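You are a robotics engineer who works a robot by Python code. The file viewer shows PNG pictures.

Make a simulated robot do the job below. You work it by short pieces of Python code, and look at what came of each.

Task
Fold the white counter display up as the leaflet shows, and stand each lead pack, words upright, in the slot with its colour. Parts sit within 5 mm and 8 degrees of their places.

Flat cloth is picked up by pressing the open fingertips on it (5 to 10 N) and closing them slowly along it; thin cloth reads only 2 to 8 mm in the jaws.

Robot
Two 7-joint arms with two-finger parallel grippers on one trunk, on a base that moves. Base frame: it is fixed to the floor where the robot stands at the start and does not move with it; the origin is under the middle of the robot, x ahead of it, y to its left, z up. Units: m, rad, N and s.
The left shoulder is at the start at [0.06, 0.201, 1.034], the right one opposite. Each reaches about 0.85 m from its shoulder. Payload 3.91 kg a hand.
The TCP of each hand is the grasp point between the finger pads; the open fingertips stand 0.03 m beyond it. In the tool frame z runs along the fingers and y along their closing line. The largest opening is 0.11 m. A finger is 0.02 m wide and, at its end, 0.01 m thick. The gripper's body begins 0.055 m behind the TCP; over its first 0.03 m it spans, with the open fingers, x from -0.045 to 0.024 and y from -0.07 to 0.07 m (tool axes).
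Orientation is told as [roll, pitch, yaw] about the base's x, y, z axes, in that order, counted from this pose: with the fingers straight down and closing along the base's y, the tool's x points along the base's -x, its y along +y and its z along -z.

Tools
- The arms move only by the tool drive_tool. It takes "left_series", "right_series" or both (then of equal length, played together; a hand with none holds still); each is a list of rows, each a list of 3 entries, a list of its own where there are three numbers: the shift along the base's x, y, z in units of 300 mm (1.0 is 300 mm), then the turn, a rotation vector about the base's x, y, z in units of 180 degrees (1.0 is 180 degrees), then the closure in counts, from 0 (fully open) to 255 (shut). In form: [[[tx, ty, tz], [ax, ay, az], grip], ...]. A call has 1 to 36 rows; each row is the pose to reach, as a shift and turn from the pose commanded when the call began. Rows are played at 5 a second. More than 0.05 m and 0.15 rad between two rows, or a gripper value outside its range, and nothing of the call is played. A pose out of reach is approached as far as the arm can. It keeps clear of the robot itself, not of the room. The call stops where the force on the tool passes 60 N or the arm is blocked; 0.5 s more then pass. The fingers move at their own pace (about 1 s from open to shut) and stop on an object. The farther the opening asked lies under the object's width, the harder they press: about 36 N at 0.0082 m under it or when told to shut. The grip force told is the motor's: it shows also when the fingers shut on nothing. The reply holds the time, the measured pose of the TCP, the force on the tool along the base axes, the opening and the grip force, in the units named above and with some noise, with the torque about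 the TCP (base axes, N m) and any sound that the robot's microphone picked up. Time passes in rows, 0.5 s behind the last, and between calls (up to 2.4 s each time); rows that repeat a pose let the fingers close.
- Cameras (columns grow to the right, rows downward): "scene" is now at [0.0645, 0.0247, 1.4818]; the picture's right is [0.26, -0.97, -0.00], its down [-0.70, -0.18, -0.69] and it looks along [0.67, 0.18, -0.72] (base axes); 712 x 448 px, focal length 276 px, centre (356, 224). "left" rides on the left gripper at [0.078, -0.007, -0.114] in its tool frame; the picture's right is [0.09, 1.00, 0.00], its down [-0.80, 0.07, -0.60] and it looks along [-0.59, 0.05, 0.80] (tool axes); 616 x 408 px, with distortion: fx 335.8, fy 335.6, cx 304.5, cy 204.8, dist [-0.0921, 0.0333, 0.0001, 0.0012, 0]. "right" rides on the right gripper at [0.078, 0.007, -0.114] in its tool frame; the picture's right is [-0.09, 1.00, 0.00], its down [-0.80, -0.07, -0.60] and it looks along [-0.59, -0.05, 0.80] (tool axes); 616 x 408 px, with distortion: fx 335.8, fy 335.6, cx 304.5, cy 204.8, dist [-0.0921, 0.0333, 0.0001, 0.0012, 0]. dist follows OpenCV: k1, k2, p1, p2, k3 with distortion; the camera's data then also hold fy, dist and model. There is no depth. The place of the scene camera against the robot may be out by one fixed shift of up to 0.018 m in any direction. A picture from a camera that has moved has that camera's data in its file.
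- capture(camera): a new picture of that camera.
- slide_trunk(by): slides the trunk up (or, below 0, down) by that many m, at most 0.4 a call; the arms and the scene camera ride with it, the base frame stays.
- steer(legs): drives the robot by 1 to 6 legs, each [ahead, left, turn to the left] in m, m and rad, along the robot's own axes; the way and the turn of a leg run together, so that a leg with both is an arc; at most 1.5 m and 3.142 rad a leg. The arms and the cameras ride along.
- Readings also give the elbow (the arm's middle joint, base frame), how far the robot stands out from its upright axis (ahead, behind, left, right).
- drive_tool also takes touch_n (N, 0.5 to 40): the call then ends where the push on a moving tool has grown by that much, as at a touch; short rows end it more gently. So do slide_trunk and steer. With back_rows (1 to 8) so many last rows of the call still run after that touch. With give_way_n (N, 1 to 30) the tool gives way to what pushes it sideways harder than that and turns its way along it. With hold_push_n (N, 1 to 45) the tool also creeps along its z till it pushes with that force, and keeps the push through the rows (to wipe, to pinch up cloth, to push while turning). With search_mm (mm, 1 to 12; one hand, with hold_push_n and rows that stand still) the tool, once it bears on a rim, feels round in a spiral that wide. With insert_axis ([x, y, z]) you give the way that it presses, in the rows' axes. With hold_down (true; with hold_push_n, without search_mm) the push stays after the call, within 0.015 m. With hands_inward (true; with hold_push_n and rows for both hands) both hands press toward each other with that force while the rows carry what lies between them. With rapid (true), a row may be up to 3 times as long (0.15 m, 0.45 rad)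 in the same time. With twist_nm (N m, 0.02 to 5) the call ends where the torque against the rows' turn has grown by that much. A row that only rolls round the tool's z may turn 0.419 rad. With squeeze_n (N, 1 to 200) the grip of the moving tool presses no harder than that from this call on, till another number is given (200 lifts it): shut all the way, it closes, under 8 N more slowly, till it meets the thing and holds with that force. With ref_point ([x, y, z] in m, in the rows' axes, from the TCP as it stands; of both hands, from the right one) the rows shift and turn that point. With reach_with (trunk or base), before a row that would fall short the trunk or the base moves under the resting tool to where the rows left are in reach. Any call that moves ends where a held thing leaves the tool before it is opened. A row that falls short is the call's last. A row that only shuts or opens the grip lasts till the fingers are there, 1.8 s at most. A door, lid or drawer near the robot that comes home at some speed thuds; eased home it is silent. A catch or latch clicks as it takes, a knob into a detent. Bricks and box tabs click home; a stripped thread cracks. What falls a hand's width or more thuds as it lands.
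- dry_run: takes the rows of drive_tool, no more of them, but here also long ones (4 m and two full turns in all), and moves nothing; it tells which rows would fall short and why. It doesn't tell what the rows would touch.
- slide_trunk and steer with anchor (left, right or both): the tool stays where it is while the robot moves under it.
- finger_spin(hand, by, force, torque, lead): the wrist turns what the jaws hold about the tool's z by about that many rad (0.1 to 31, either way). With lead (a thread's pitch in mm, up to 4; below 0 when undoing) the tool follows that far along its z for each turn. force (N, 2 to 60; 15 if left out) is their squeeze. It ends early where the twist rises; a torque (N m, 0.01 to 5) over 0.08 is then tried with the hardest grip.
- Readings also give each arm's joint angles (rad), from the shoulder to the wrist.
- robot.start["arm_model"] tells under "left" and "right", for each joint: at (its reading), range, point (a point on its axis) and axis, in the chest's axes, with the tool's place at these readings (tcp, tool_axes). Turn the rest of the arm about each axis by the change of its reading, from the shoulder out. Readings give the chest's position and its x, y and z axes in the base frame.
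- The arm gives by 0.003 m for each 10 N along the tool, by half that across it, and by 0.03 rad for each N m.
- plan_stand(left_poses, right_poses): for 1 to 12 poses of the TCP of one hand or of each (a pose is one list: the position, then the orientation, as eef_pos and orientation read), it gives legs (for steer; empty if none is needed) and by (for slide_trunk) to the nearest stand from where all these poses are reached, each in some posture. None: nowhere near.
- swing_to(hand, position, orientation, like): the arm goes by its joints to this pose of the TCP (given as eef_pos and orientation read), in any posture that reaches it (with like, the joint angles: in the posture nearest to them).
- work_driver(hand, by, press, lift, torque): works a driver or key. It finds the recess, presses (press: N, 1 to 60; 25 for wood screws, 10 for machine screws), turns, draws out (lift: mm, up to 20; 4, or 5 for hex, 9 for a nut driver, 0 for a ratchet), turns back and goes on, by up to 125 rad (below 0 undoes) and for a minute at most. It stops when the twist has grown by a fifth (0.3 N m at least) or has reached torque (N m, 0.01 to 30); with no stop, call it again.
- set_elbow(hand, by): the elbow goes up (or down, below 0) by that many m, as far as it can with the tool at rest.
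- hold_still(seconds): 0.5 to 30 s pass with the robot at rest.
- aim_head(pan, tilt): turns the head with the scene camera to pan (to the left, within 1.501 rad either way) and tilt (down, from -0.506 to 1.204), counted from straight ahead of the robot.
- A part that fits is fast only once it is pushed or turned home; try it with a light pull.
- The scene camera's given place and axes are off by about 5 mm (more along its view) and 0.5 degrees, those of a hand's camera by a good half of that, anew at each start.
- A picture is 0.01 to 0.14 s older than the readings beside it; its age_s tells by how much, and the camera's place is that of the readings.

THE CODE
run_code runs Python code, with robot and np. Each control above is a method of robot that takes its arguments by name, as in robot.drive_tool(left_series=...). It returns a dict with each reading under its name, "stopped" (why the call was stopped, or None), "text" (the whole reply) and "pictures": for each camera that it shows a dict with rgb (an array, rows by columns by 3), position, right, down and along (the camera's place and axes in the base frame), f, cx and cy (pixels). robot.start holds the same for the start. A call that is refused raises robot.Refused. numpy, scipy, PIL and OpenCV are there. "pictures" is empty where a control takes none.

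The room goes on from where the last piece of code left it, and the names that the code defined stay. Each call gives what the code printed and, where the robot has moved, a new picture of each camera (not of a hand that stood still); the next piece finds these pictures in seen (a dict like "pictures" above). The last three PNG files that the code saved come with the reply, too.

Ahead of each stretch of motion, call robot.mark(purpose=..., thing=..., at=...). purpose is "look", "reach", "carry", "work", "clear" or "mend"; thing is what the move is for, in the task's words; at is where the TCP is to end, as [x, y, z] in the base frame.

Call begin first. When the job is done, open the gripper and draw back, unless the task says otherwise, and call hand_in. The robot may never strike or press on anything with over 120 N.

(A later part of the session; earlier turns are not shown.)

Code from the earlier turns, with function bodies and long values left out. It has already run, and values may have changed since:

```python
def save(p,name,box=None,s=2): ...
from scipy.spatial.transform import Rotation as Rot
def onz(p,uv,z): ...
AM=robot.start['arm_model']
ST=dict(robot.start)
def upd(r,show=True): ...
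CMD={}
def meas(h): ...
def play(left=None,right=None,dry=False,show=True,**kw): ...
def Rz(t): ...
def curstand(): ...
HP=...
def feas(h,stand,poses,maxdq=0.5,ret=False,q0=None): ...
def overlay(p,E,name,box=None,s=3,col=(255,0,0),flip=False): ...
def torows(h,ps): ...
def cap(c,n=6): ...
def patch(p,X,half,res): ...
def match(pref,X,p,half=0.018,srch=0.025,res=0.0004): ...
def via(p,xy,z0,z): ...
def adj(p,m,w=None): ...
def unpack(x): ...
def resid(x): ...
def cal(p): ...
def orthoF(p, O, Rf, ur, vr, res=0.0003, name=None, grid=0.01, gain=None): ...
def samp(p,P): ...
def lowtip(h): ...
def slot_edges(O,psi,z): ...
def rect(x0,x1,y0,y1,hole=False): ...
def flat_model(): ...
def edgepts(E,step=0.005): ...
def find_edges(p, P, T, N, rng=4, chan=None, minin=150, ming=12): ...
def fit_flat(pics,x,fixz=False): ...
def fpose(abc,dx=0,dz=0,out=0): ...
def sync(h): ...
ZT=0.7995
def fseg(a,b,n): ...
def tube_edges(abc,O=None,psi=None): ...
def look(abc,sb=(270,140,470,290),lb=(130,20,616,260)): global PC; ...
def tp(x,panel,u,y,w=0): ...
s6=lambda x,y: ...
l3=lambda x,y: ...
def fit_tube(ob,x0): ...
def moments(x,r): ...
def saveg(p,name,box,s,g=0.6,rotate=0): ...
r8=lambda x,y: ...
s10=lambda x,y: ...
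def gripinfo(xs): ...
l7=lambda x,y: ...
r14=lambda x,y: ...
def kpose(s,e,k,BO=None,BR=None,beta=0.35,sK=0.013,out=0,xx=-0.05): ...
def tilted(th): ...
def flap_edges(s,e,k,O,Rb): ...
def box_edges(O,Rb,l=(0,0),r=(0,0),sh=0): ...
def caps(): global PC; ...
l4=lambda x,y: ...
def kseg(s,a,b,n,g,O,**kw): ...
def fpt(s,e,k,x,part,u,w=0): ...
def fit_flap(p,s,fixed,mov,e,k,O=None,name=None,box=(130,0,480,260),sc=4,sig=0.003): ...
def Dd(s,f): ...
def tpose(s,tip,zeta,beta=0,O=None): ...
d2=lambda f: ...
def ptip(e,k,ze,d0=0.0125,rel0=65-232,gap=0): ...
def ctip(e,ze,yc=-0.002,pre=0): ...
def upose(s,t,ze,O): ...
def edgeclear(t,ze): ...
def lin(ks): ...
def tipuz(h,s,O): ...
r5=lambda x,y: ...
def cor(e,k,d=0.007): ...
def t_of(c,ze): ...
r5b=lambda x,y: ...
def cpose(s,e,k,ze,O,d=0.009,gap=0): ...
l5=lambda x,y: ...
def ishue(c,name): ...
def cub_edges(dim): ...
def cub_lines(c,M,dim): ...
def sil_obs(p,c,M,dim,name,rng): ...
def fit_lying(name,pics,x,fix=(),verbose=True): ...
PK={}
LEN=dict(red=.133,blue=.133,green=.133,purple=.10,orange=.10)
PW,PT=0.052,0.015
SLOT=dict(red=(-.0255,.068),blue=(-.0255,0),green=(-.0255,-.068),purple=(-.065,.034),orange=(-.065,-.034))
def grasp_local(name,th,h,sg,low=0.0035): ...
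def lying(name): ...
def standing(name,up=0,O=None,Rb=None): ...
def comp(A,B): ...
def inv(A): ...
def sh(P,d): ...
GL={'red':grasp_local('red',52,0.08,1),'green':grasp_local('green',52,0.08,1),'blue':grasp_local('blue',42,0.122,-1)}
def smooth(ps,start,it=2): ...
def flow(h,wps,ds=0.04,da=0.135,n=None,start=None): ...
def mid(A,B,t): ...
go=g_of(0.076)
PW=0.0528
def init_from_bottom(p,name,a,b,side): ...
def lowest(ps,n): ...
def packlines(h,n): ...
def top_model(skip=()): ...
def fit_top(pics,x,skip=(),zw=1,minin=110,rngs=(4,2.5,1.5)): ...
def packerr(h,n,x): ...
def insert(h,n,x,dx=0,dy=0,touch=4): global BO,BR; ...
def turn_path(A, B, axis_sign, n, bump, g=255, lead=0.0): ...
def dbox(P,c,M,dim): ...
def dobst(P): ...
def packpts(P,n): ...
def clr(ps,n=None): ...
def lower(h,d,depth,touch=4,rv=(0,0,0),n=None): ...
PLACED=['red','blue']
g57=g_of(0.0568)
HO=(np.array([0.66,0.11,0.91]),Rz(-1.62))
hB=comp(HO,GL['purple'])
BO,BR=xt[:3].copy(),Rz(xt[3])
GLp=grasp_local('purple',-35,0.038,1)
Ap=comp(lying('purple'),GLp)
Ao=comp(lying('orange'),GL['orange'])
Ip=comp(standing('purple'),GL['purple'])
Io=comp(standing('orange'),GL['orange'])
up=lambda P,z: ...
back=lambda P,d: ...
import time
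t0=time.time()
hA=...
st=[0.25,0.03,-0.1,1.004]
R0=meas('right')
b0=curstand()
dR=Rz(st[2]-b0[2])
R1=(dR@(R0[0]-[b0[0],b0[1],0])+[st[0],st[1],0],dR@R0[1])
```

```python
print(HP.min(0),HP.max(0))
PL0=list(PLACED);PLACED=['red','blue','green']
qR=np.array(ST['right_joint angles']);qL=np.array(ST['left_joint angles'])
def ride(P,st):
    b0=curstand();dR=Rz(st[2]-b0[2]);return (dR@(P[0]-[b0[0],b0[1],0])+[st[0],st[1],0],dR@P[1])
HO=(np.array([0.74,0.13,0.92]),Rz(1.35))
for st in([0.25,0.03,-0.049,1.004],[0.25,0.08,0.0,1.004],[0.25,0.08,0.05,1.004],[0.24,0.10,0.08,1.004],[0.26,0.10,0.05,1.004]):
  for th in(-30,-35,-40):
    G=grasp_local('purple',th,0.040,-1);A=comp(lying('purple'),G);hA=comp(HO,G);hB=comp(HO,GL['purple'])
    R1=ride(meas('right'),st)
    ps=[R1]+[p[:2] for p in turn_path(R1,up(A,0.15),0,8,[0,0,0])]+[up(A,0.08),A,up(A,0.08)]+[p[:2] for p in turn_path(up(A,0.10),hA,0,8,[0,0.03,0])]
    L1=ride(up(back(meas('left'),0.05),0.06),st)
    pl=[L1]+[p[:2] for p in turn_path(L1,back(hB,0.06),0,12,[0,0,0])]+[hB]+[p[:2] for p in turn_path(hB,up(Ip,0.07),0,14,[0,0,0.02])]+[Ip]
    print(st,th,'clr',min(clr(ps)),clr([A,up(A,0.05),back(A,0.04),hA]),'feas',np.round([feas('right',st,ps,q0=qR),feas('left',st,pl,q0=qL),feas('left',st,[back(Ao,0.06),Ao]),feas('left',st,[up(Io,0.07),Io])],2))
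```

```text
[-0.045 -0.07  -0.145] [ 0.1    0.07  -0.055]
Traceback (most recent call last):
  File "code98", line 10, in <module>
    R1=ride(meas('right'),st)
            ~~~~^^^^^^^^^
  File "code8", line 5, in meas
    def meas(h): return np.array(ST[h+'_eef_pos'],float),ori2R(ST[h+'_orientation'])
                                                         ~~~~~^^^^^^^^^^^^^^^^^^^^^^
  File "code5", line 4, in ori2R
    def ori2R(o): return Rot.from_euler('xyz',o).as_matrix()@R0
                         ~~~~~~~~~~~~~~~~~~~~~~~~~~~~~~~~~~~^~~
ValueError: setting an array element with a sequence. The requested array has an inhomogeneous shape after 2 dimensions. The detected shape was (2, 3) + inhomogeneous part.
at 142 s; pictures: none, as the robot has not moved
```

```python
R0=np.diag([-1.,1,-1])
import types
def names(co):
    s=set(co.co_names)
    for c in co.co_consts:
        if isinstance(c,types.CodeType): s|=names(c)
    return s
used={}
for k_,f_ in list(globals().items()):
    if isinstance(f_,types.FunctionType) and f_.__globals__ is globals():
        for n_ in names(f_.__code__):
            if n_ in globals(): used.setdefault(n_,[]).append(k_)
print({k:v for k,v in used.items() if k in('up','back','d','st','Q','s','G','A','R1','b0','dR','v','t0','f','p0','M0','Ap','Ao','Ip','Io','hA','ps','car','th','yaw','bx','by','sgn','qR','qL','R0','time','ride','names','PL0')})
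print(np.abs(meas('left')[1]-PC['left']['tcp'][1]).max())
for st in([0.25,0.03,-0.049,1.004],[0.25,0.08,0.0,1.004],[0.25,0.08,0.05,1.004],[0.24,0.10,0.08,1.004],[0.26,0.10,0.05,1.004]):
  for th in(-30,-35,-40):
    G=grasp_local('purple',th,0.040,-1);A=comp(lying('purple'),G);hA=comp(HO,G);hB=comp(HO,GL['purple'])
    R1=ride(meas('right'),st)
    ps=[R1]+[p[:2] for p in turn_path(R1,up(A,0.15),0,8,[0,0,0])]+[up(A,0.08),A,up(A,0.08)]+[p[:2] for p in turn_path(up(A,0.10),hA,0,8,[0,0.03,0])]
    L1=ride(up(back(meas('left'),0.05),0.06),st)
    pl=[L1]+[p[:2] for p in turn_path(L1,back(hB,0.06),0,12,[0,0,0])]+[hB]+[p[:2] for p in turn_path(hB,up(Ip,0.07),0,14,[0,0,0.02])]+[Ip]
    print(st,th,'clr',min(clr(ps)),clr([A,up(A,0.05),back(A,0.04),hA]),'feas',np.round([feas('right',st,ps,q0=qR),feas('left',st,pl,q0=qL),feas('left',st,[back(Ao,0.06),Ao]),feas('left',st,[up(Io,0.07),Io])],2))
```

```text
{'R0': ['ori2R', 'R2ori'], 'names': ['names']}
0.0029688571405110664
[0.25, 0.03, -0.049, 1.004] -30 clr 59 [59, 85, 81, 67] feas [-9.    0.58  0.96  1.05]
[0.25, 0.03, -0.049, 1.004] -35 clr 53 [53, 91, 68, 61] feas [0.27 0.58 0.96 1.05]
[0.25, 0.03, -0.049, 1.004] -40 clr 46 [46, 83, 57, 55] feas [0.51 0.58 0.96 1.05]
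[0.25, 0.08, 0.0, 1.004] -30 clr 59 [59, 85, 81, 67] feas [0.37 0.68 0.96 0.99]
[0.25, 0.08, 0.0, 1.004] -35 clr 53 [53, 91, 68, 61] feas [0.58 0.68 0.96 0.99]
[0.25, 0.08, 0.0, 1.004] -40 clr 46 [46, 83, 57, 55] feas [0.64 0.68 0.96 0.99]
[0.25, 0.08, 0.05, 1.004] -30 clr 59 [59, 85, 81, 67] feas [0.5  0.66 0.96 0.96]
[0.25, 0.08, 0.05, 1.004] -35 clr 53 [53, 91, 68, 61] feas [0.64 0.66 0.96 0.96]
[0.25, 0.08, 0.05, 1.004] -40 clr 46 [46, 83, 57, 55] feas [0.65 0.66 0.96 0.96]
[0.24, 0.1, 0.08, 1.004] -30 clr 59 [59, 85, 81, 67] feas [0.51 0.67 0.96 0.89]
[0.24, 0.1, 0.08, 1.004] -35 clr 53 [53, 91, 68, 61] feas [0.64 0.67 0.96 0.89]
[0.24, 0.1, 0.08, 1.004] -40 clr 46 [46, 83, 57, 55] feas [0.65 0.67 0.96 0.89]
[0.26, 0.1, 0.05, 1.004] -30 clr 59 [59, 85, 81, 67] feas [0.56 0.72 0.96 0.93]
[0.26, 0.1, 0.05, 1.004] -35 clr 53 [53, 91, 68, 61] feas [0.64 0.72 0.96 0.93]
[0.26, 0.1, 0.05, 1.004] -40 clr 46 [46, 83, 57, 55] feas [0.65 0.72 0.96 0.93]
at 142 s; pictures: none, as the robot has not moved
```

```python
STN=[0.25,0.08,0.02,1.004]
def unride(P,st):
    b0=curstand();dR=Rz(b0[2]-st[2]);return (dR@(P[0]-[st[0],st[1],0])+[b0[0],b0[1],0],dR@P[1])
hB=comp(HO,GL['purple'])
L0=sync('left');Lw=unride(back(hB,0.09),STN);print(Lw)
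B1=back(L0,0.055)
rows=[(L0[0],L0[1],g57)]+[(L0[0]-L0[1][:,2]*s_,L0[1],g57) for s_ in(0.006,0.018,0.035,0.055)]
tp=turn_path(back(L0,0.075),Lw,0,14,[-0.02,0,0.025],g=go)
rows+=[(*back(L0,0.075),g57)]+tp
print(clr(rows), [round(float(np.linalg.norm(Rot.from_matrix(b_[1]@a_[1].T).as_rotvec())),3) for a_,b_ in zip(rows,rows[1:])])
FT=np.array([[x_,y_,z_] for x_ in(-.01,.01) for y_ in(-.05,-.038,.038,.05) for z_ in(0.03,0,-0.03)])
print([int(1000*dobst(p[0]+FT@p[1].T).min()) for p in rows])
r=play(left=rows,dry=True)
```

```text
(array([0.7323, 0.0352, 0.9973]), array([[-0.1759, -0.9583, -0.2252],
       [-0.59  ,  0.2858, -0.7552],
       [ 0.788 ,  0.    , -0.6157]]))
[44, 49, 61, 78, 97, 117, 132, 135, 136, 136, 136, 135, 133, 128, 124, 119, 116, 114, 117, 124] [0.0, 0.0, 0.0, 0.0, 0.0, 0.153, 0.153, 0.153, 0.153, 0.153, 0.153, 0.153, 0.153, 0.153, 0.153, 0.153, 0.153, 0.153, 0.153]
[-5, -5, 1, 12, 24, 38, 58, 68, 76, 80, 83, 83, 83, 80, 77, 72, 67, 62, 57, 58]
every row is in reach
at 142 s; pictures: scene
```

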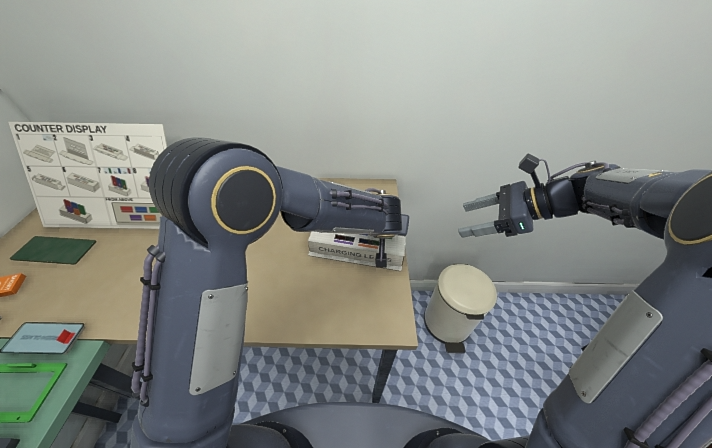

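```python
rows=rows[:6]+turn_path(back(L0,0.075),Lw,0,16,[-0.02,0,0.025],g=go)
robot.mark(purpose='clear',thing='green lead pack',at=[float(v) for v in Lw[0]])
r=play(left=rows)
caps();saveg(PC['right'],'r.png',None,2)
```

```text
t 148.1 stopped: None base [0.2039, -0.1013, -0.049] chest [0.2053, -0.099, 1.0049]
  left [0.7341 0.0331 0.9967] [0.002 0.905 1.282] F [0.0, 0.9, 0.4] open 0.076 0.0 q [0.346, 0.707, 0.374, 1.257, 0.288, 1.445, 1.265]
  right [ 0.6926 -0.3692  1.0092] [-0.018  0.895 -1.979] F [0.3, 0.6, 1.5] open 0.0762 0.0 q [-0.152, 0.44, -0.675, 1.604, -2.255, -1.306, -2.046]
  > left joints allow a turn about the tool's z of: [5.061, -1.92]
at 148 s; pictures: scene, left, r.png
```

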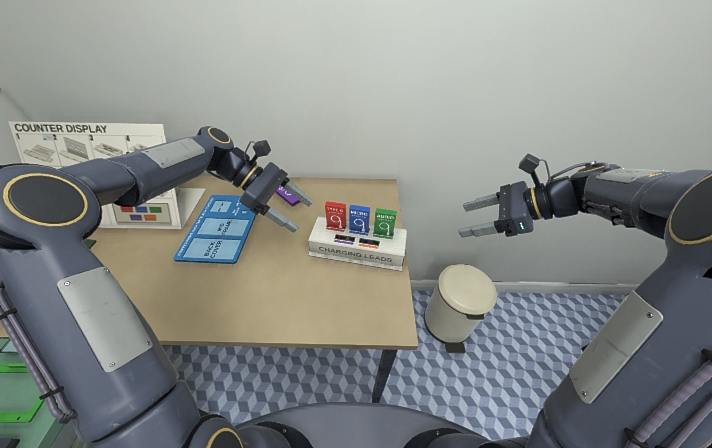

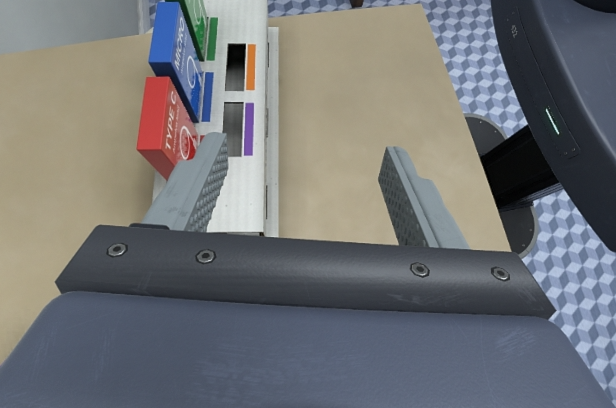

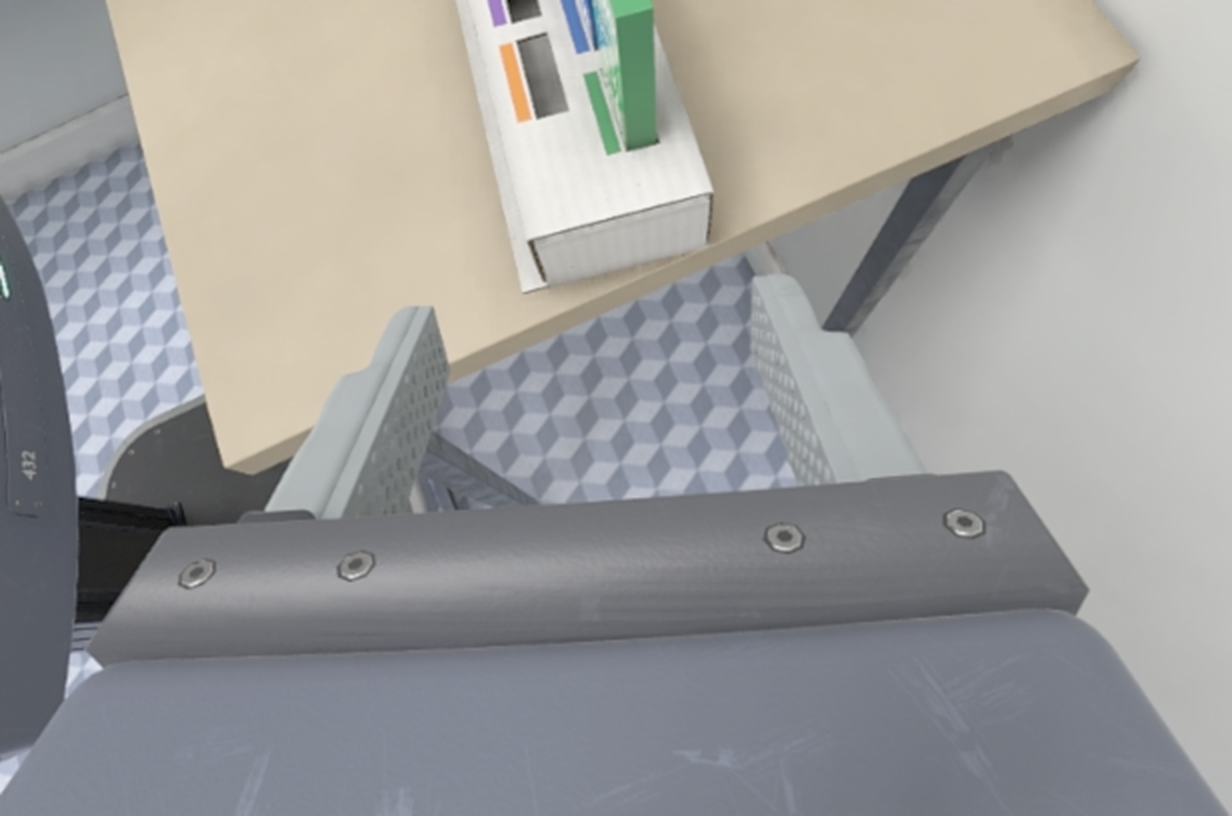

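```python
S_=PC['scene']
save(S_,'s.png',(290,180,430,290),7)
save(S_,'s2.png',(0,100,240,280),5)
b1=onz(S_,(181,228),ZT);b2=onz(S_,(42,226),ZT);print(b1,b2,np.linalg.norm(b1-b2))
for z_ in(1.0,1.05,1.08,1.1,1.13):
    a1=onz(S_,(163,124),z_);a2=onz(S_,(9,122),z_);print(z_,a1,a2,np.linalg.norm(a1-a2))
Lr=ride(meas('left'),STN);print(Lr[0],[Lr[0]-Lr[1][:,2]*s_ for s_ in(0.1,0.2,0.28)],ride((np.array(ST['left_elbow']),np.eye(3)),STN)[0])
xt=fit_top([PC['left']],[0.8234,-0.1265,0.7993,-0.2102]);xr=fit_top([PC['right']],[0.8214,-0.1282,0.8015,-0.2129]);xs=fit_top([PC['scene']],[0.8234,-0.1265,0.801,-0.2102],zw=1000)
print(AM['left']['point'],AM['left']['tcp'])
```

```text
[0.8511 0.4208 0.7995] [0.8629 0.8459 0.7995] 0.4252303785748342
1.0 [1.1147 0.4941 1.    ] [1.1264 0.9801 1.    ] 0.48608049098542017
1.05 [1.0185 0.426  1.05  ] [1.0288 0.856  1.05  ] 0.4301778157893317
1.08 [0.9608 0.3851 1.08  ] [0.9703 0.7816 1.08  ] 0.3966362106716783
1.1 [0.9223 0.3578 1.1   ] [0.9313 0.732  1.1   ] 0.37427514059324274
1.13 [0.8646 0.3169 1.13  ] [0.8728 0.6576 1.13  ] 0.34073353547558993
[0.7684 0.2482 0.9967] [array([0.7858, 0.325 , 1.0585]), array([0.8031, 0.4017, 1.1202]), array([0.817 , 0.463 , 1.1697])] [0.5056 0.4433 1.2225]
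top [ 0.8207 -0.1272  0.8016 -0.2115] 0.19 161
top [ 0.8226 -0.127   0.8014 -0.2082] 0.16 87
top [ 0.8222 -0.1281  0.8009 -0.2109] 0.31 144
[[0.0586, 0.1461, -0.1508], [0.0584, 0.2012, 0.0004], [0.0964, 0.2274, 0.0906], [0.1852, 0.2885, 0.3013], [0.2828, 0.2719, 0.2888], [0.4904, 0.2367, 0.2625], [0.4905, 0.2367, 0.1925]] [0.4908, 0.2367, 0.0575]
at 148 s; pictures: s.png, s2.png
```

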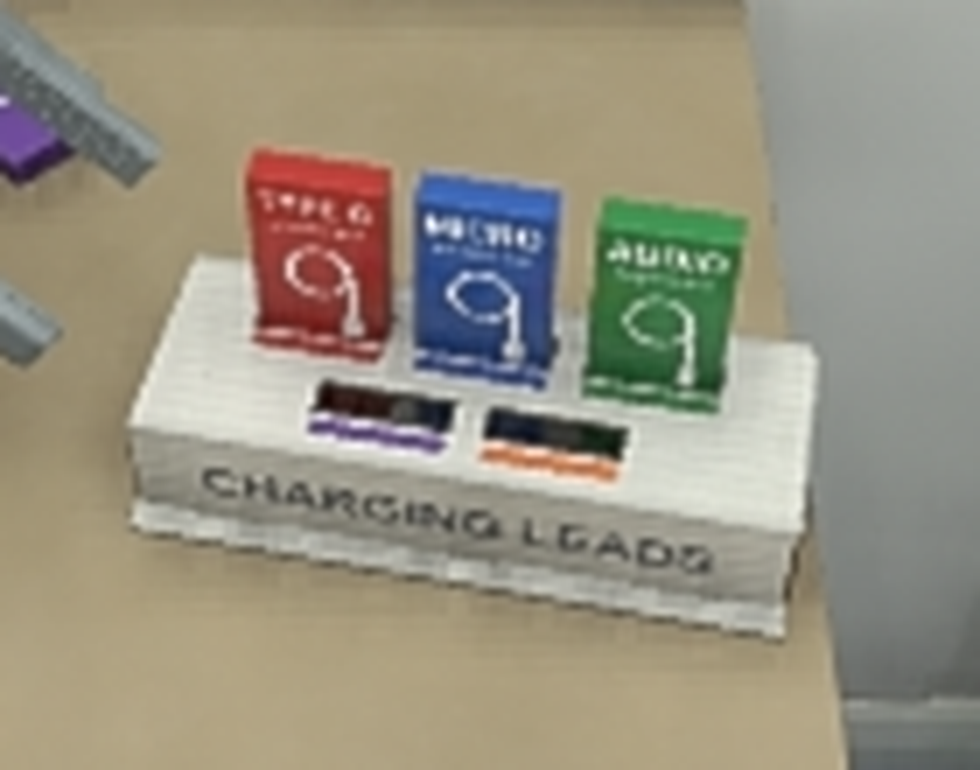

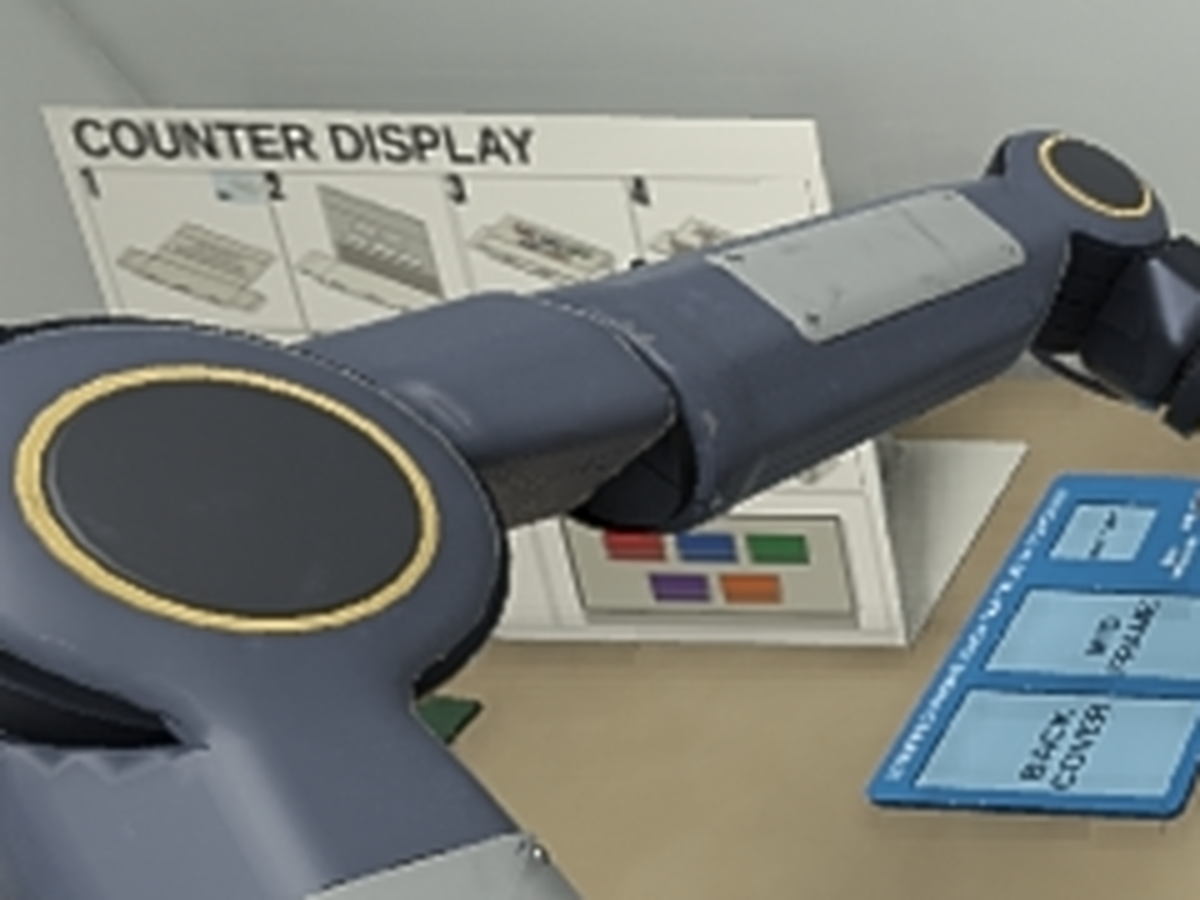

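```python
BO=np.array([0.822,-0.1272,0.8012]);BR=Rz(-0.2105)
GP=grasp_local('purple',-35,0.038,-1);A=comp(lying('purple'),GP)
robot.mark(purpose='reach',thing='purple lead pack',at=[float(v) for v in A[0]])
r=robot.steer(legs=[[0.0435,0.182,0.069]]);upd(r);CMD.clear()
caps();saveg(PC['right'],'r.png',None,2)
```

```text
t 149.9 stopped: None base [0.246, 0.0797, 0.02] chest [0.2514, 0.0818, 1.0045]
  left [0.7698 0.2515 0.9958] [0.002 0.91  1.351] F [-0.1, -0.6, 0.7] open 0.076 0.1 q [0.346, 0.709, 0.374, 1.257, 0.288, 1.447, 1.265]
  right [ 0.7547 -0.1532  1.0101] [-0.018  0.896 -1.91 ] F [0.2, -0.1, 0.2] open 0.0762 0.0 q [-0.152, 0.44, -0.675, 1.604, -2.255, -1.306, -2.046]
at 150 s; pictures: scene, right, left, r.png
```

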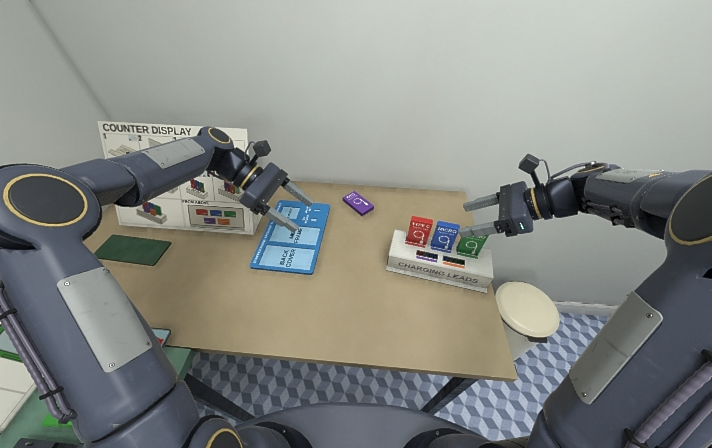

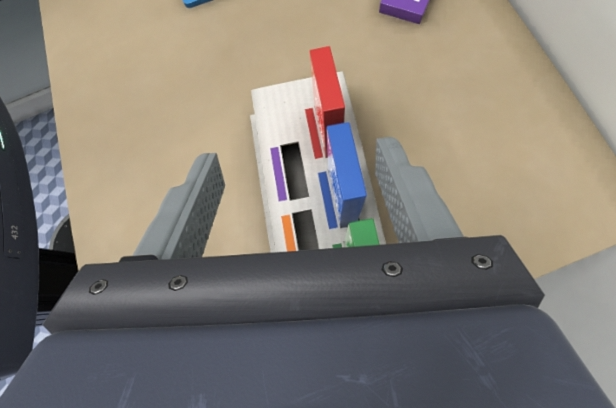

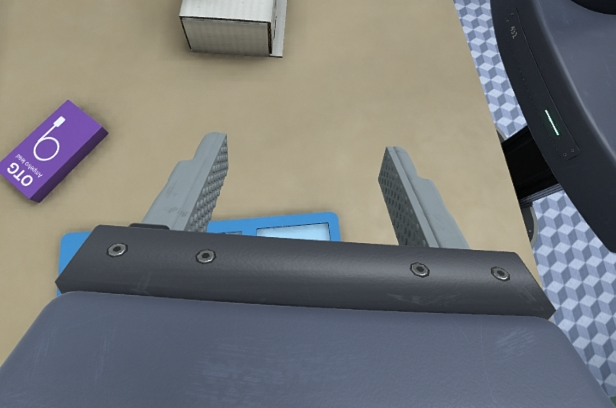

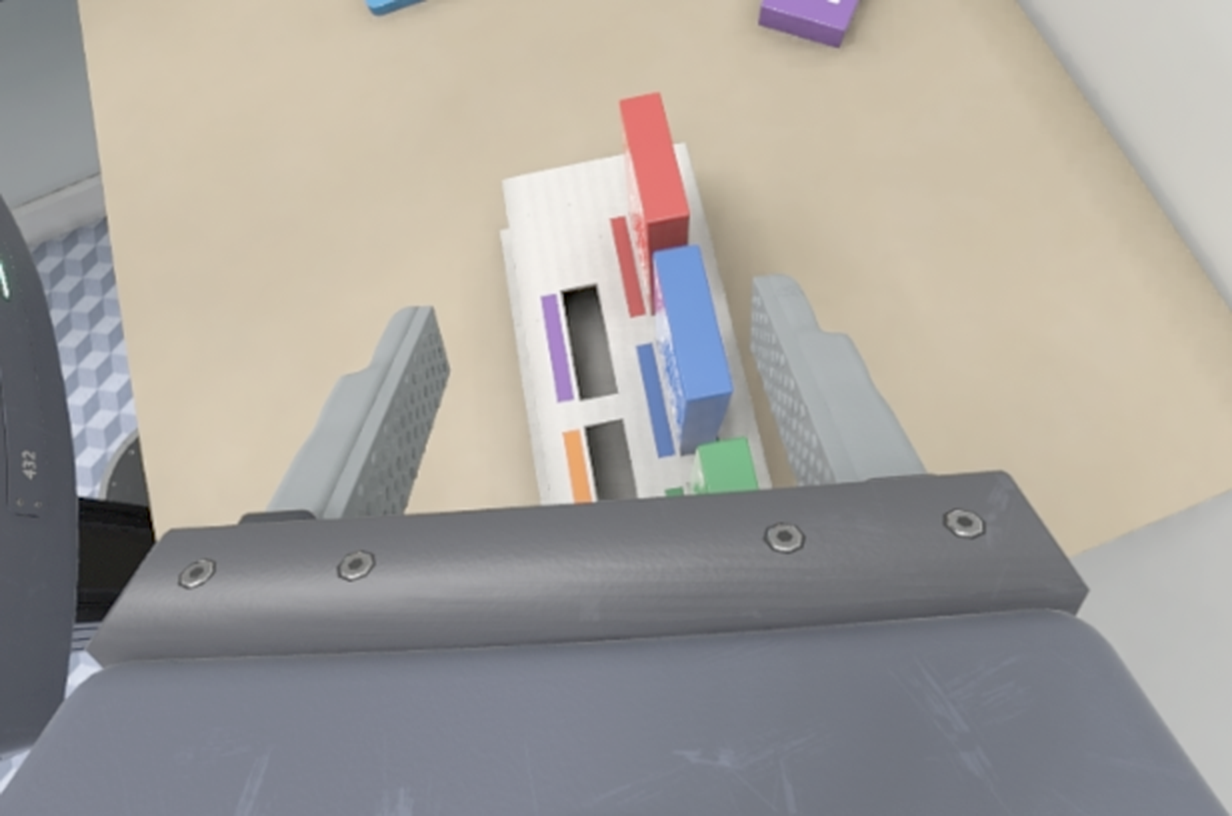

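```python
x_=[1.0,0.1125,ZT+PT,0.76,0.100,PW,PT]
for c_ in('scene','left'): fit_lying('purple',[PC[c_]],x_,fix=(2,6))
PK['purple']=fit_lying('purple',[PC['scene'],PC['left'],PC['right']],x_,fix=(2,4,5,6))
saveg(PC['left'],'l.png',(160,0,310,75),7)
xr=fit_top([PC['right']],[0.8214,-0.1282,0.8015,-0.2129]);xs=fit_top([PC['scene']],[0.8234,-0.1265,0.801,-0.2102],zw=1000)
A=comp(lying('purple'),GP);Rn=sync('right')
pre=back(A,0.045)
rows=flow('right',[([0.85,-0.02,1.0],mid(Rn[1],A[1],0.5),go),(back(A,0.11)[0]+[0.01,0.01,0.01],A[1],go),(pre[0],pre[1],go)])
WR=np.array([[0,0,-s_] for s_ in(0.15,0.2,0.25,0.28)])
print(clr(rows),[int(1000*dobst(p[0]+FT@p[1].T).min()) for p in rows],[int(1000*dobst(p[0]+WR@p[1].T).min()) for p in rows])
print(max((p[0]+HP@p[1].T)[:,0].max() for p in rows+[A]))
r=play(right=rows+[(A[0],A[1],go)],dry=True)
```

```text
purple [0.9977 0.1113 0.8145 0.7647 0.0977 0.0532 0.015 ] 0.09 [73]
purple [0.9964 0.1114 0.8145 0.7633 0.0985 0.053  0.015 ] 0.04 [100]
purple [0.997  0.1117 0.8145 0.766  0.1    0.0528 0.015 ] 0.18 [74, 97, 12]
top [ 0.8219 -0.1257  0.801  -0.2143] 0.12 105
top [ 0.822  -0.1273  0.8009 -0.2144] 0.32 141
[73, 73, 73, 73, 65, 51, 52, 70, 67, 63] [46, 50, 44, 45, 61, 72, 89, 105, 74, 40] [173, 172, 172, 172, 166, 152, 140, 133, 116, 101]
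1.0158979703285138
every row is in reach
at 150 s; pictures: scene, l.png
```

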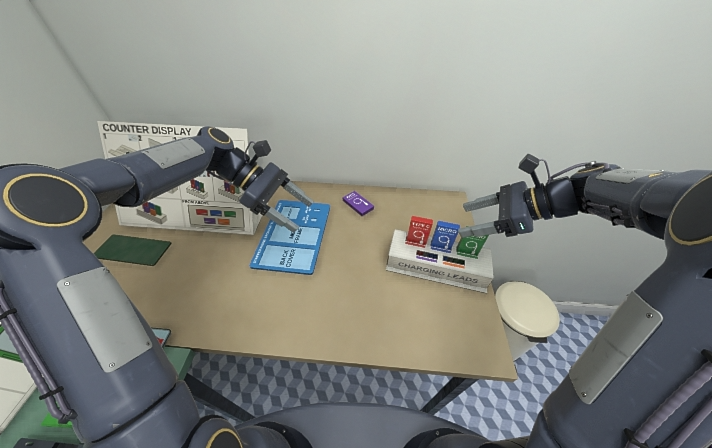

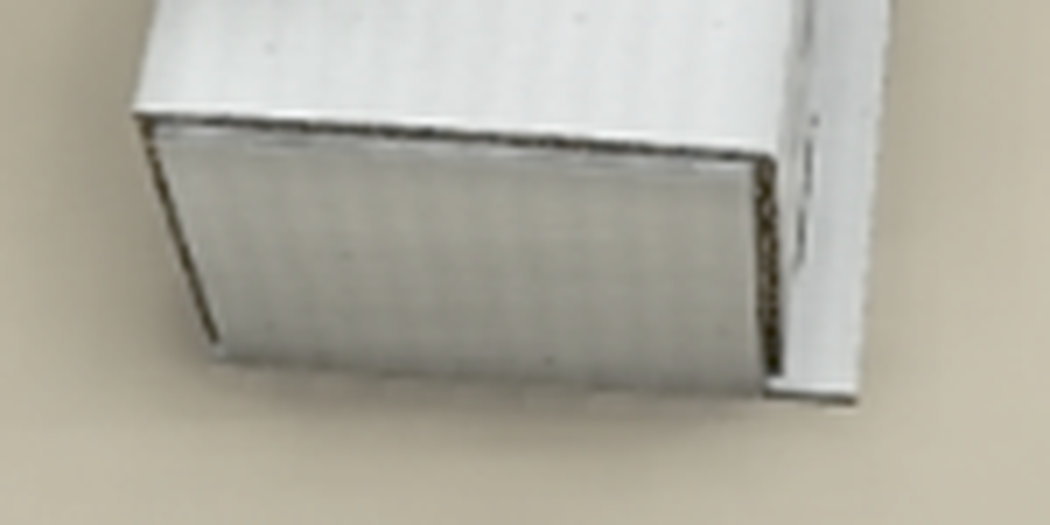

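```python
robot.mark(purpose='reach',thing='purple lead pack',at=[float(v) for v in A[0]])
r=play(right=rows);caps()
x_=list(PK['purple'])
for c_ in('left','right'):
    try: fit_lying('purple',[PC[c_]],x_,fix=(2,6))
    except Exception as e: print(c_,e)
overlay(PC['right'],cub_lines(*lying('purple'),np.array([LEN['purple'],PW,PT])),'r.png',(180,0,480,280),3)
```

```text
t 152.9 stopped: None base [0.246, 0.0795, 0.02] chest [0.2518, 0.0821, 1.0045]
  left [0.7699 0.2516 0.9959] [0.002 0.91  1.351] F [0.3, 1.0, -0.9] open 0.076 0.0 q [0.346, 0.707, 0.374, 1.258, 0.29, 1.445, 1.265]
  right [0.9562 0.0742 0.868 ] [-0.001  0.61  -2.375] F [0.8, 0.6, 0.1] open 0.0762 0.0 q [-0.49, 1.19, -0.702, 1.019, -2.203, -0.742, -1.114]
  > right joints allow a turn about the tool's z of: [4.189, -2.094]
purple [0.9965 0.1108 0.8145 0.7618 0.0985 0.053  0.015 ] 0.05 [87]
purple [0.999  0.1109 0.8145 0.7628 0.0977 0.0528 0.015 ] 0.08 [106]
at 153 s; pictures: scene, right, r.png
```

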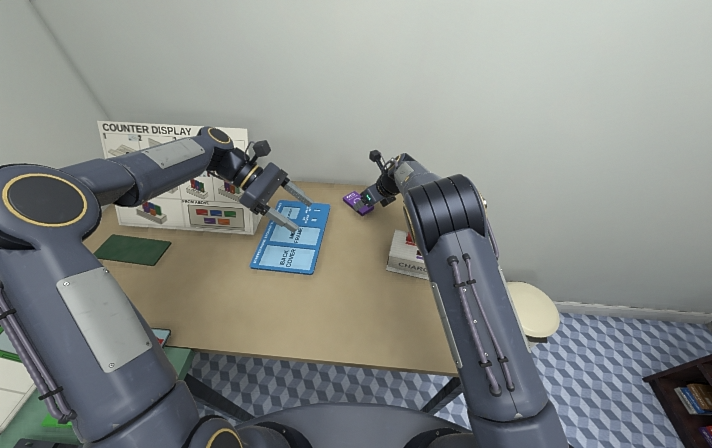

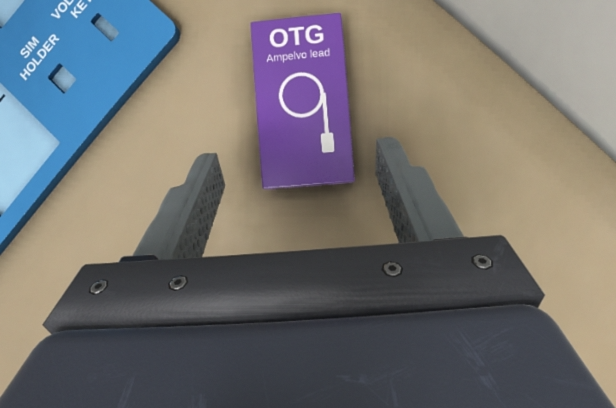

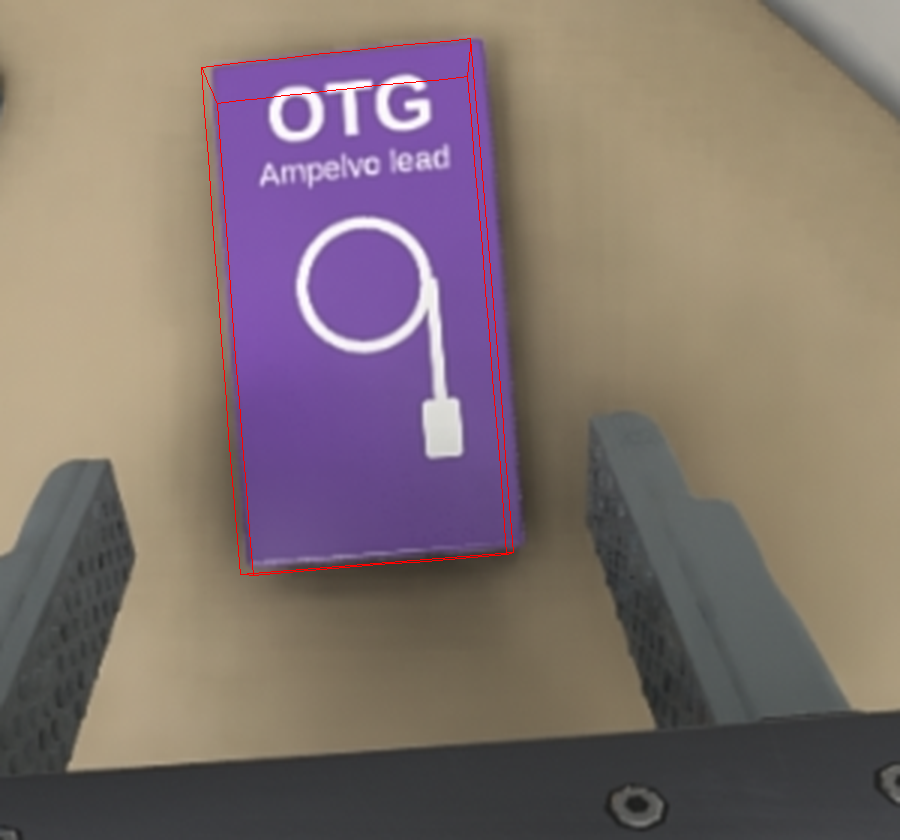

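```python
LEN['purple']=LEN['orange']=0.098
PK['purple']=np.array([0.999,0.1109,0.8145,0.7628,0.098,PW,PT])
GP=grasp_local('purple',-35,0.040,-1,low=0.003);A=comp(lying('purple'),GP)
rows=[(*back(A,s_),go) for s_ in(0.028,0.014,0.005,0.0)]
r=play(right=rows);caps()
x_=list(PK['purple'])
for c_ in('left','right'):
    try: fit_lying('purple',[PC[c_]],x_,fix=(2,6))
    except Exception as e: print(c_,e)
print(A[0],PC['right']['tcp'][0])
saveg(PC['left'],'l.png',(0,40,180,220),5)
```

```text
t 154.0 stopped: None base [0.246, 0.0795, 0.02] chest [0.2519, 0.0822, 1.0045]
  left [0.7699 0.2517 0.9959] [0.002 0.91  1.351] F [0.5, 0.1, 0.4] open 0.076 0.1 q [0.346, 0.705, 0.374, 1.258, 0.29, 1.445, 1.265]
  right [0.9802 0.0924 0.8314] [-0.002  0.608 -2.376] F [0.1, 0.7, -0.7] open 0.0762 0.0 q [-0.44, 1.326, -0.702, 0.848, -2.196, -0.749, -1.052]
  > right joints allow a turn about the tool's z of: [4.014, -2.094]
purple [0.9981 0.1123 0.8145 0.7644 0.0941 0.0531 0.015 ] 0.06 [68]
purple [0.9988 0.1104 0.8145 0.7628 0.0981 0.0527 0.015 ] 0.07 [93]
[0.9801 0.0928 0.8328] [0.9785 0.0909 0.8325]
at 154 s; pictures: scene, right, l.png
```

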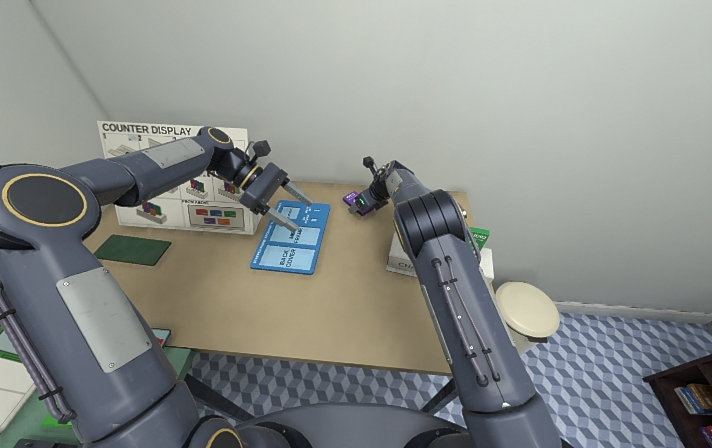

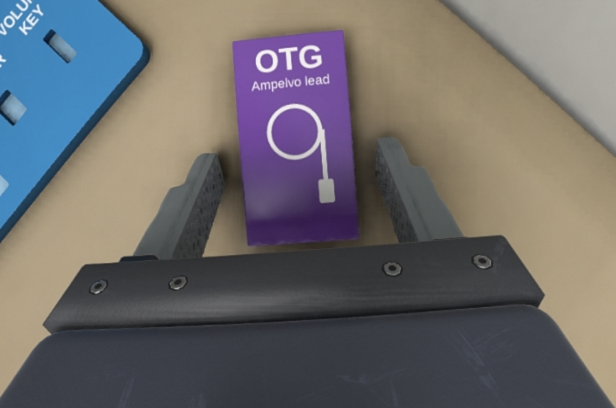

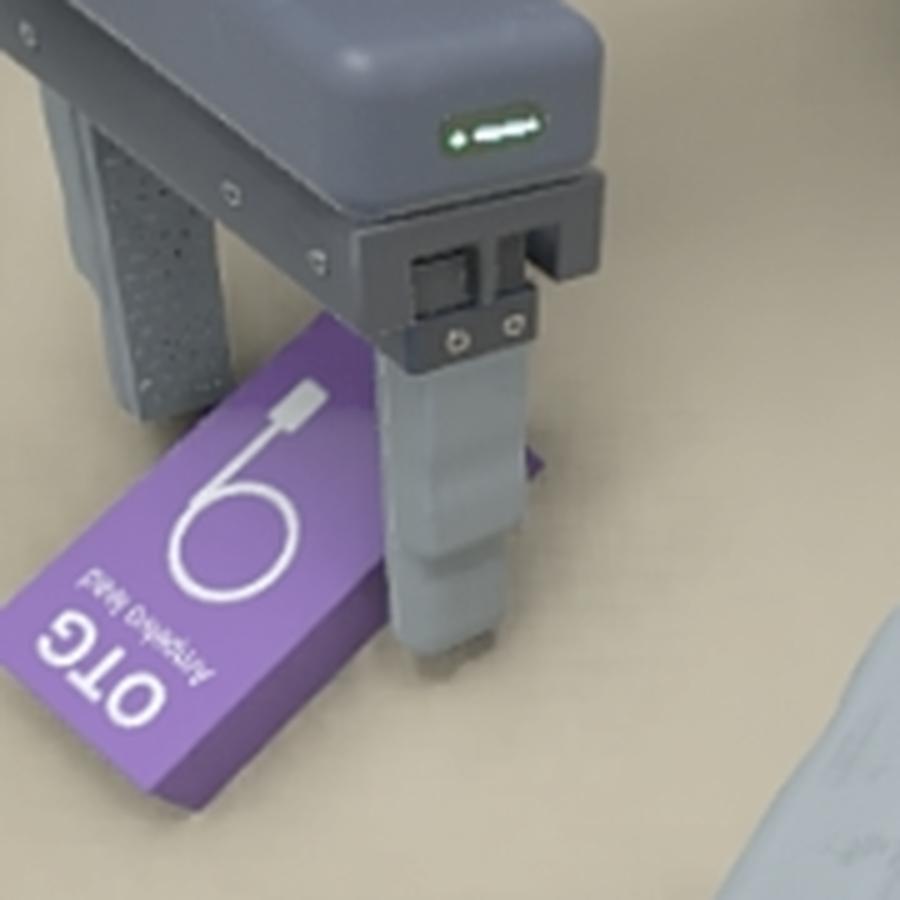

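```python
r=play(right=[(A[0],A[1],255)],squeeze_n=20);caps()
PK['purple']=fit_lying('purple',[PC['right']],list(PK['purple']),fix=(2,4,5,6))
GP=comp(inv(lying('purple')),PC['right']['tcp']);print(GP)
GL['purple']=grasp_local('purple',52,0.074,1,low=-0.001)
Ln=sync('left');hB=back(Ln,-0.06);HO=comp(hB,inv(GL['purple']));HO=(HO[0],Rz(1.351));hB=comp(HO,GL['purple']);hA=comp(HO,GP);print(HO[0],hA[0],hB[0])
if 0.049<ST['right_opening']<0.054:
    rows=[(*up(A,0.008),255)]+flow('right',[(A[0]+[-0.01,0,0.06],A[1],255),([0.87,0.125,0.945],mid(A[1],hA[1],0.55),255),(hA[0],hA[1],255)],ds=0.035,start=(*up(A,0.008),255))
    print(clr(rows),[int(1000*dobst(p[0]+WR@p[1].T).min()) for p in rows])
    LF=Ln[0]+np.r_[FT,HP]@Ln[1].T
    print([int(1000*dbox(LF,*comp(p[:2],inv(GP)),[0.098,PW,PT]).min()) for p in rows])
    if min(clr(rows))>30:
        robot.mark(purpose='carry',thing='purple lead pack',at=[float(v) for v in hA[0]])
        r=play(right=rows);caps()
        E=cub_lines(*comp(PC['right']['tcp'],inv(GP)),np.array([LEN['purple'],PW,PT]))
        overlay(PC['left'],E,'l.png',(150,0,470,260),3);overlay(PC['right'],E,'r.png',(150,0,470,260),3)
```

```text
t 156.0 stopped: None base [0.246, 0.0795, 0.02] chest [0.2518, 0.0823, 1.0045]
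  left [0.7699 0.2517 0.9958] [0.002 0.91  1.351] F [0.2, 0.0, 0.0] open 0.076 0.0 q [0.346, 0.707, 0.374, 1.258, 0.29, 1.445, 1.265]
  right [0.9807 0.0923 0.8314] [-0.002  0.604 -2.377] F [-1.0, 0.8, 0.9] open 0.0523 21.0 q [-0.44, 1.332, -0.707, 0.84, -2.199, -0.754, -1.044]
  > left_mean force: [0.06, 0.06, -0.07]
  > right_mean force: [-0.1, 0.03, 0.3]
  > right joints allow a turn about the tool's z of: [4.014, -2.094]
purple [1.0003 0.1119 0.8145 0.7637 0.098  0.0528 0.015 ] 0.37 [94]
(array([-0.0276, -0.0001,  0.0256]), array([[ 0.8218,  0.0025,  0.5698],
       [ 0.0002, -1.    ,  0.0041],
       [ 0.5698, -0.0032, -0.8218]]))
[0.7472 0.1589 0.9401] [0.7412 0.1319 0.9657] [0.7578 0.2063 0.958 ]
[60, 87, 85, 84, 88, 89, 89, 84, 86, 93] [109, 124, 130, 133, 141, 152, 157, 164, 176, 191]
[235, 212, 186, 154, 120, 84, 52, 35, 35, 37]
t 158.5 stopped: None base [0.246, 0.0795, 0.02] chest [0.2513, 0.0821, 1.0045]
  left [0.7699 0.2516 0.9958] [0.002 0.91  1.351] F [0.1, -0.6, -0.4] open 0.076 0.0 q [0.346, 0.709, 0.374, 1.255, 0.288, 1.447, 1.265]
  right [0.7409 0.1304 0.9632] [ 0.     0.599 -1.783] F [0.0, -0.9, 0.4] open 0.0522 20.4 q [-0.817, 0.698, -0.628, 1.646, -2.344, -0.841, -1.543]
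  > right joints allow a turn about the tool's z of: [4.712, -1.745]
at 158 s; pictures: scene, right, l.png, r.png
```

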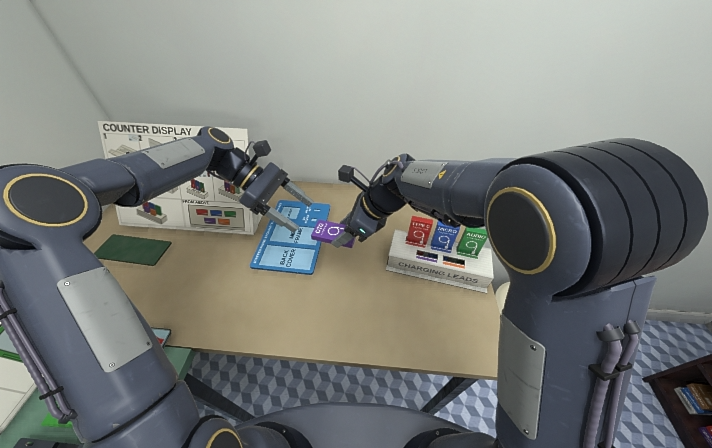

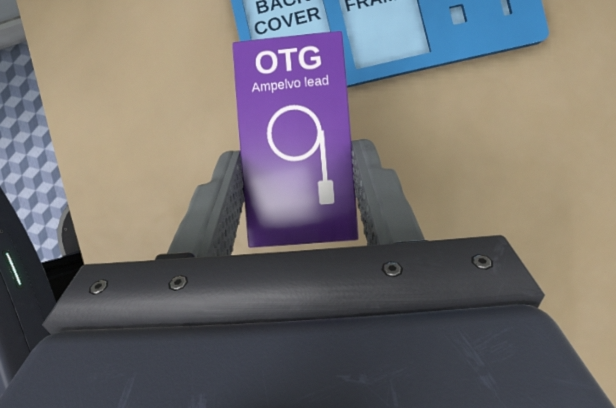

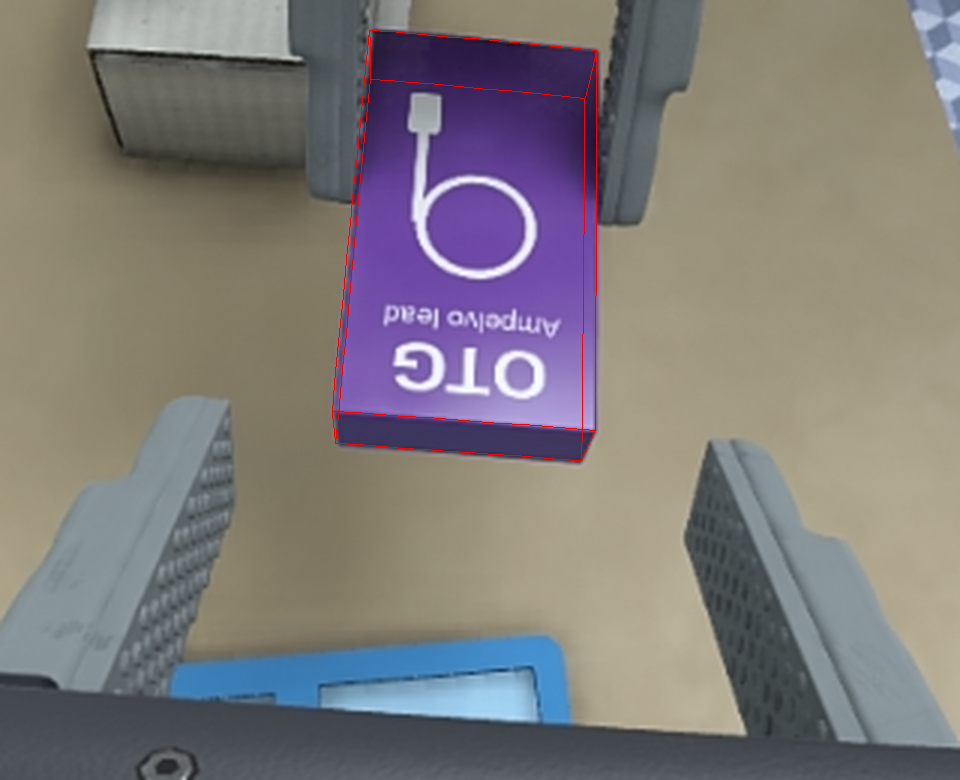

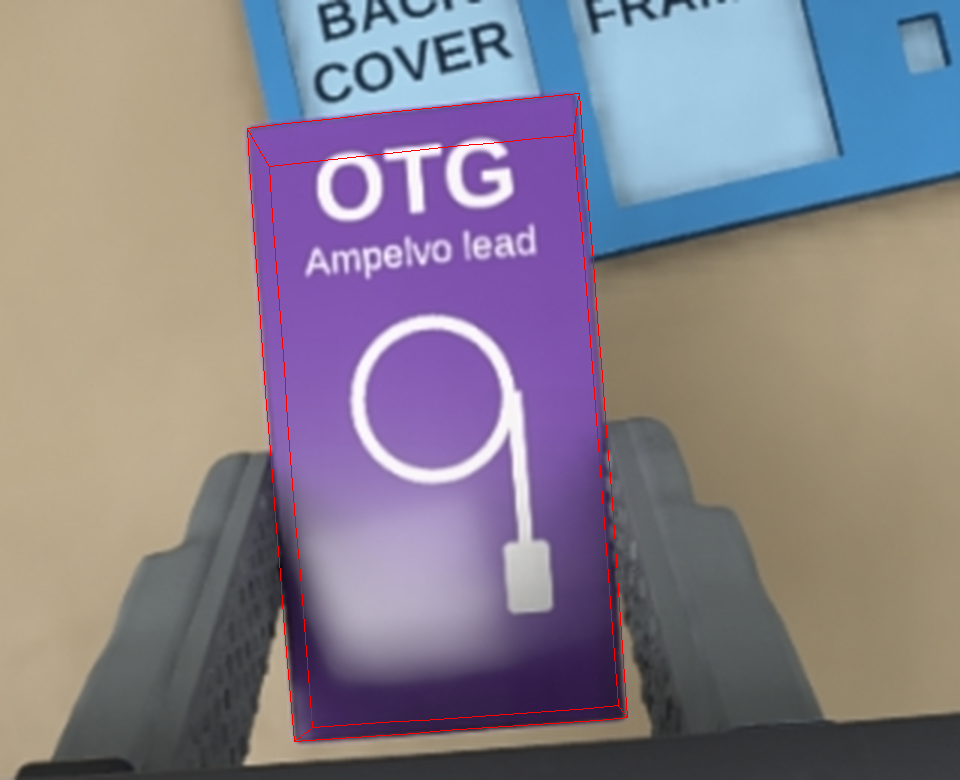

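```python
Pp=comp(cap('right',5)['tcp'],inv(GP));Pp=(Pp[0],Rot.from_matrix(Pp[1]).as_matrix());hB=comp(Pp,GL['purple'])
robot.mark(purpose='reach',thing='purple lead pack',at=[float(v) for v in hB[0]])
r=play(left=[(*back(hB,s_),go) for s_ in(0.04,0.02,0.007,0.0)]);caps()
Pp=comp(PC['right']['tcp'],inv(GP));g_=comp(inv(Pp),PC['left']['tcp']);print(g_,GL['purple'][0])
E=cub_lines(*Pp,np.array([LEN['purple'],PW,PT]))
overlay(PC['left'],E,'l.png',(150,0,470,260),3);overlay(PC['right'],E,'r.png',(150,0,470,260),3)
```

```text
t 159.6 stopped: None base [0.246, 0.0795, 0.02] chest [0.2513, 0.0821, 1.0045]
  left [0.7584 0.2048 0.9581] [0.003 0.909 1.361] F [-0.2, 0.6, 0.5] open 0.076 0.1 q [0.302, 0.737, 0.374, 1.396, 0.304, 1.262, 1.253]
  right [0.7414 0.1303 0.9631] [-0.002  0.599 -1.785] F [0.3, -0.3, -0.1] open 0.0522 20.7 q [-0.817, 0.7, -0.628, 1.644, -2.344, -0.841, -1.541]
  > left joints allow a turn about the tool's z of: [5.061, -1.92]
(array([ 0.0481, -0.0007,  0.0177]), array([[-0.6178, -0.0038, -0.7863],
       [-0.0049,  1.    , -0.001 ],
       [ 0.7863,  0.0032, -0.6179]])) [0.0486 0.     0.0178]
at 160 s; pictures: scene, left, l.png, r.png
```

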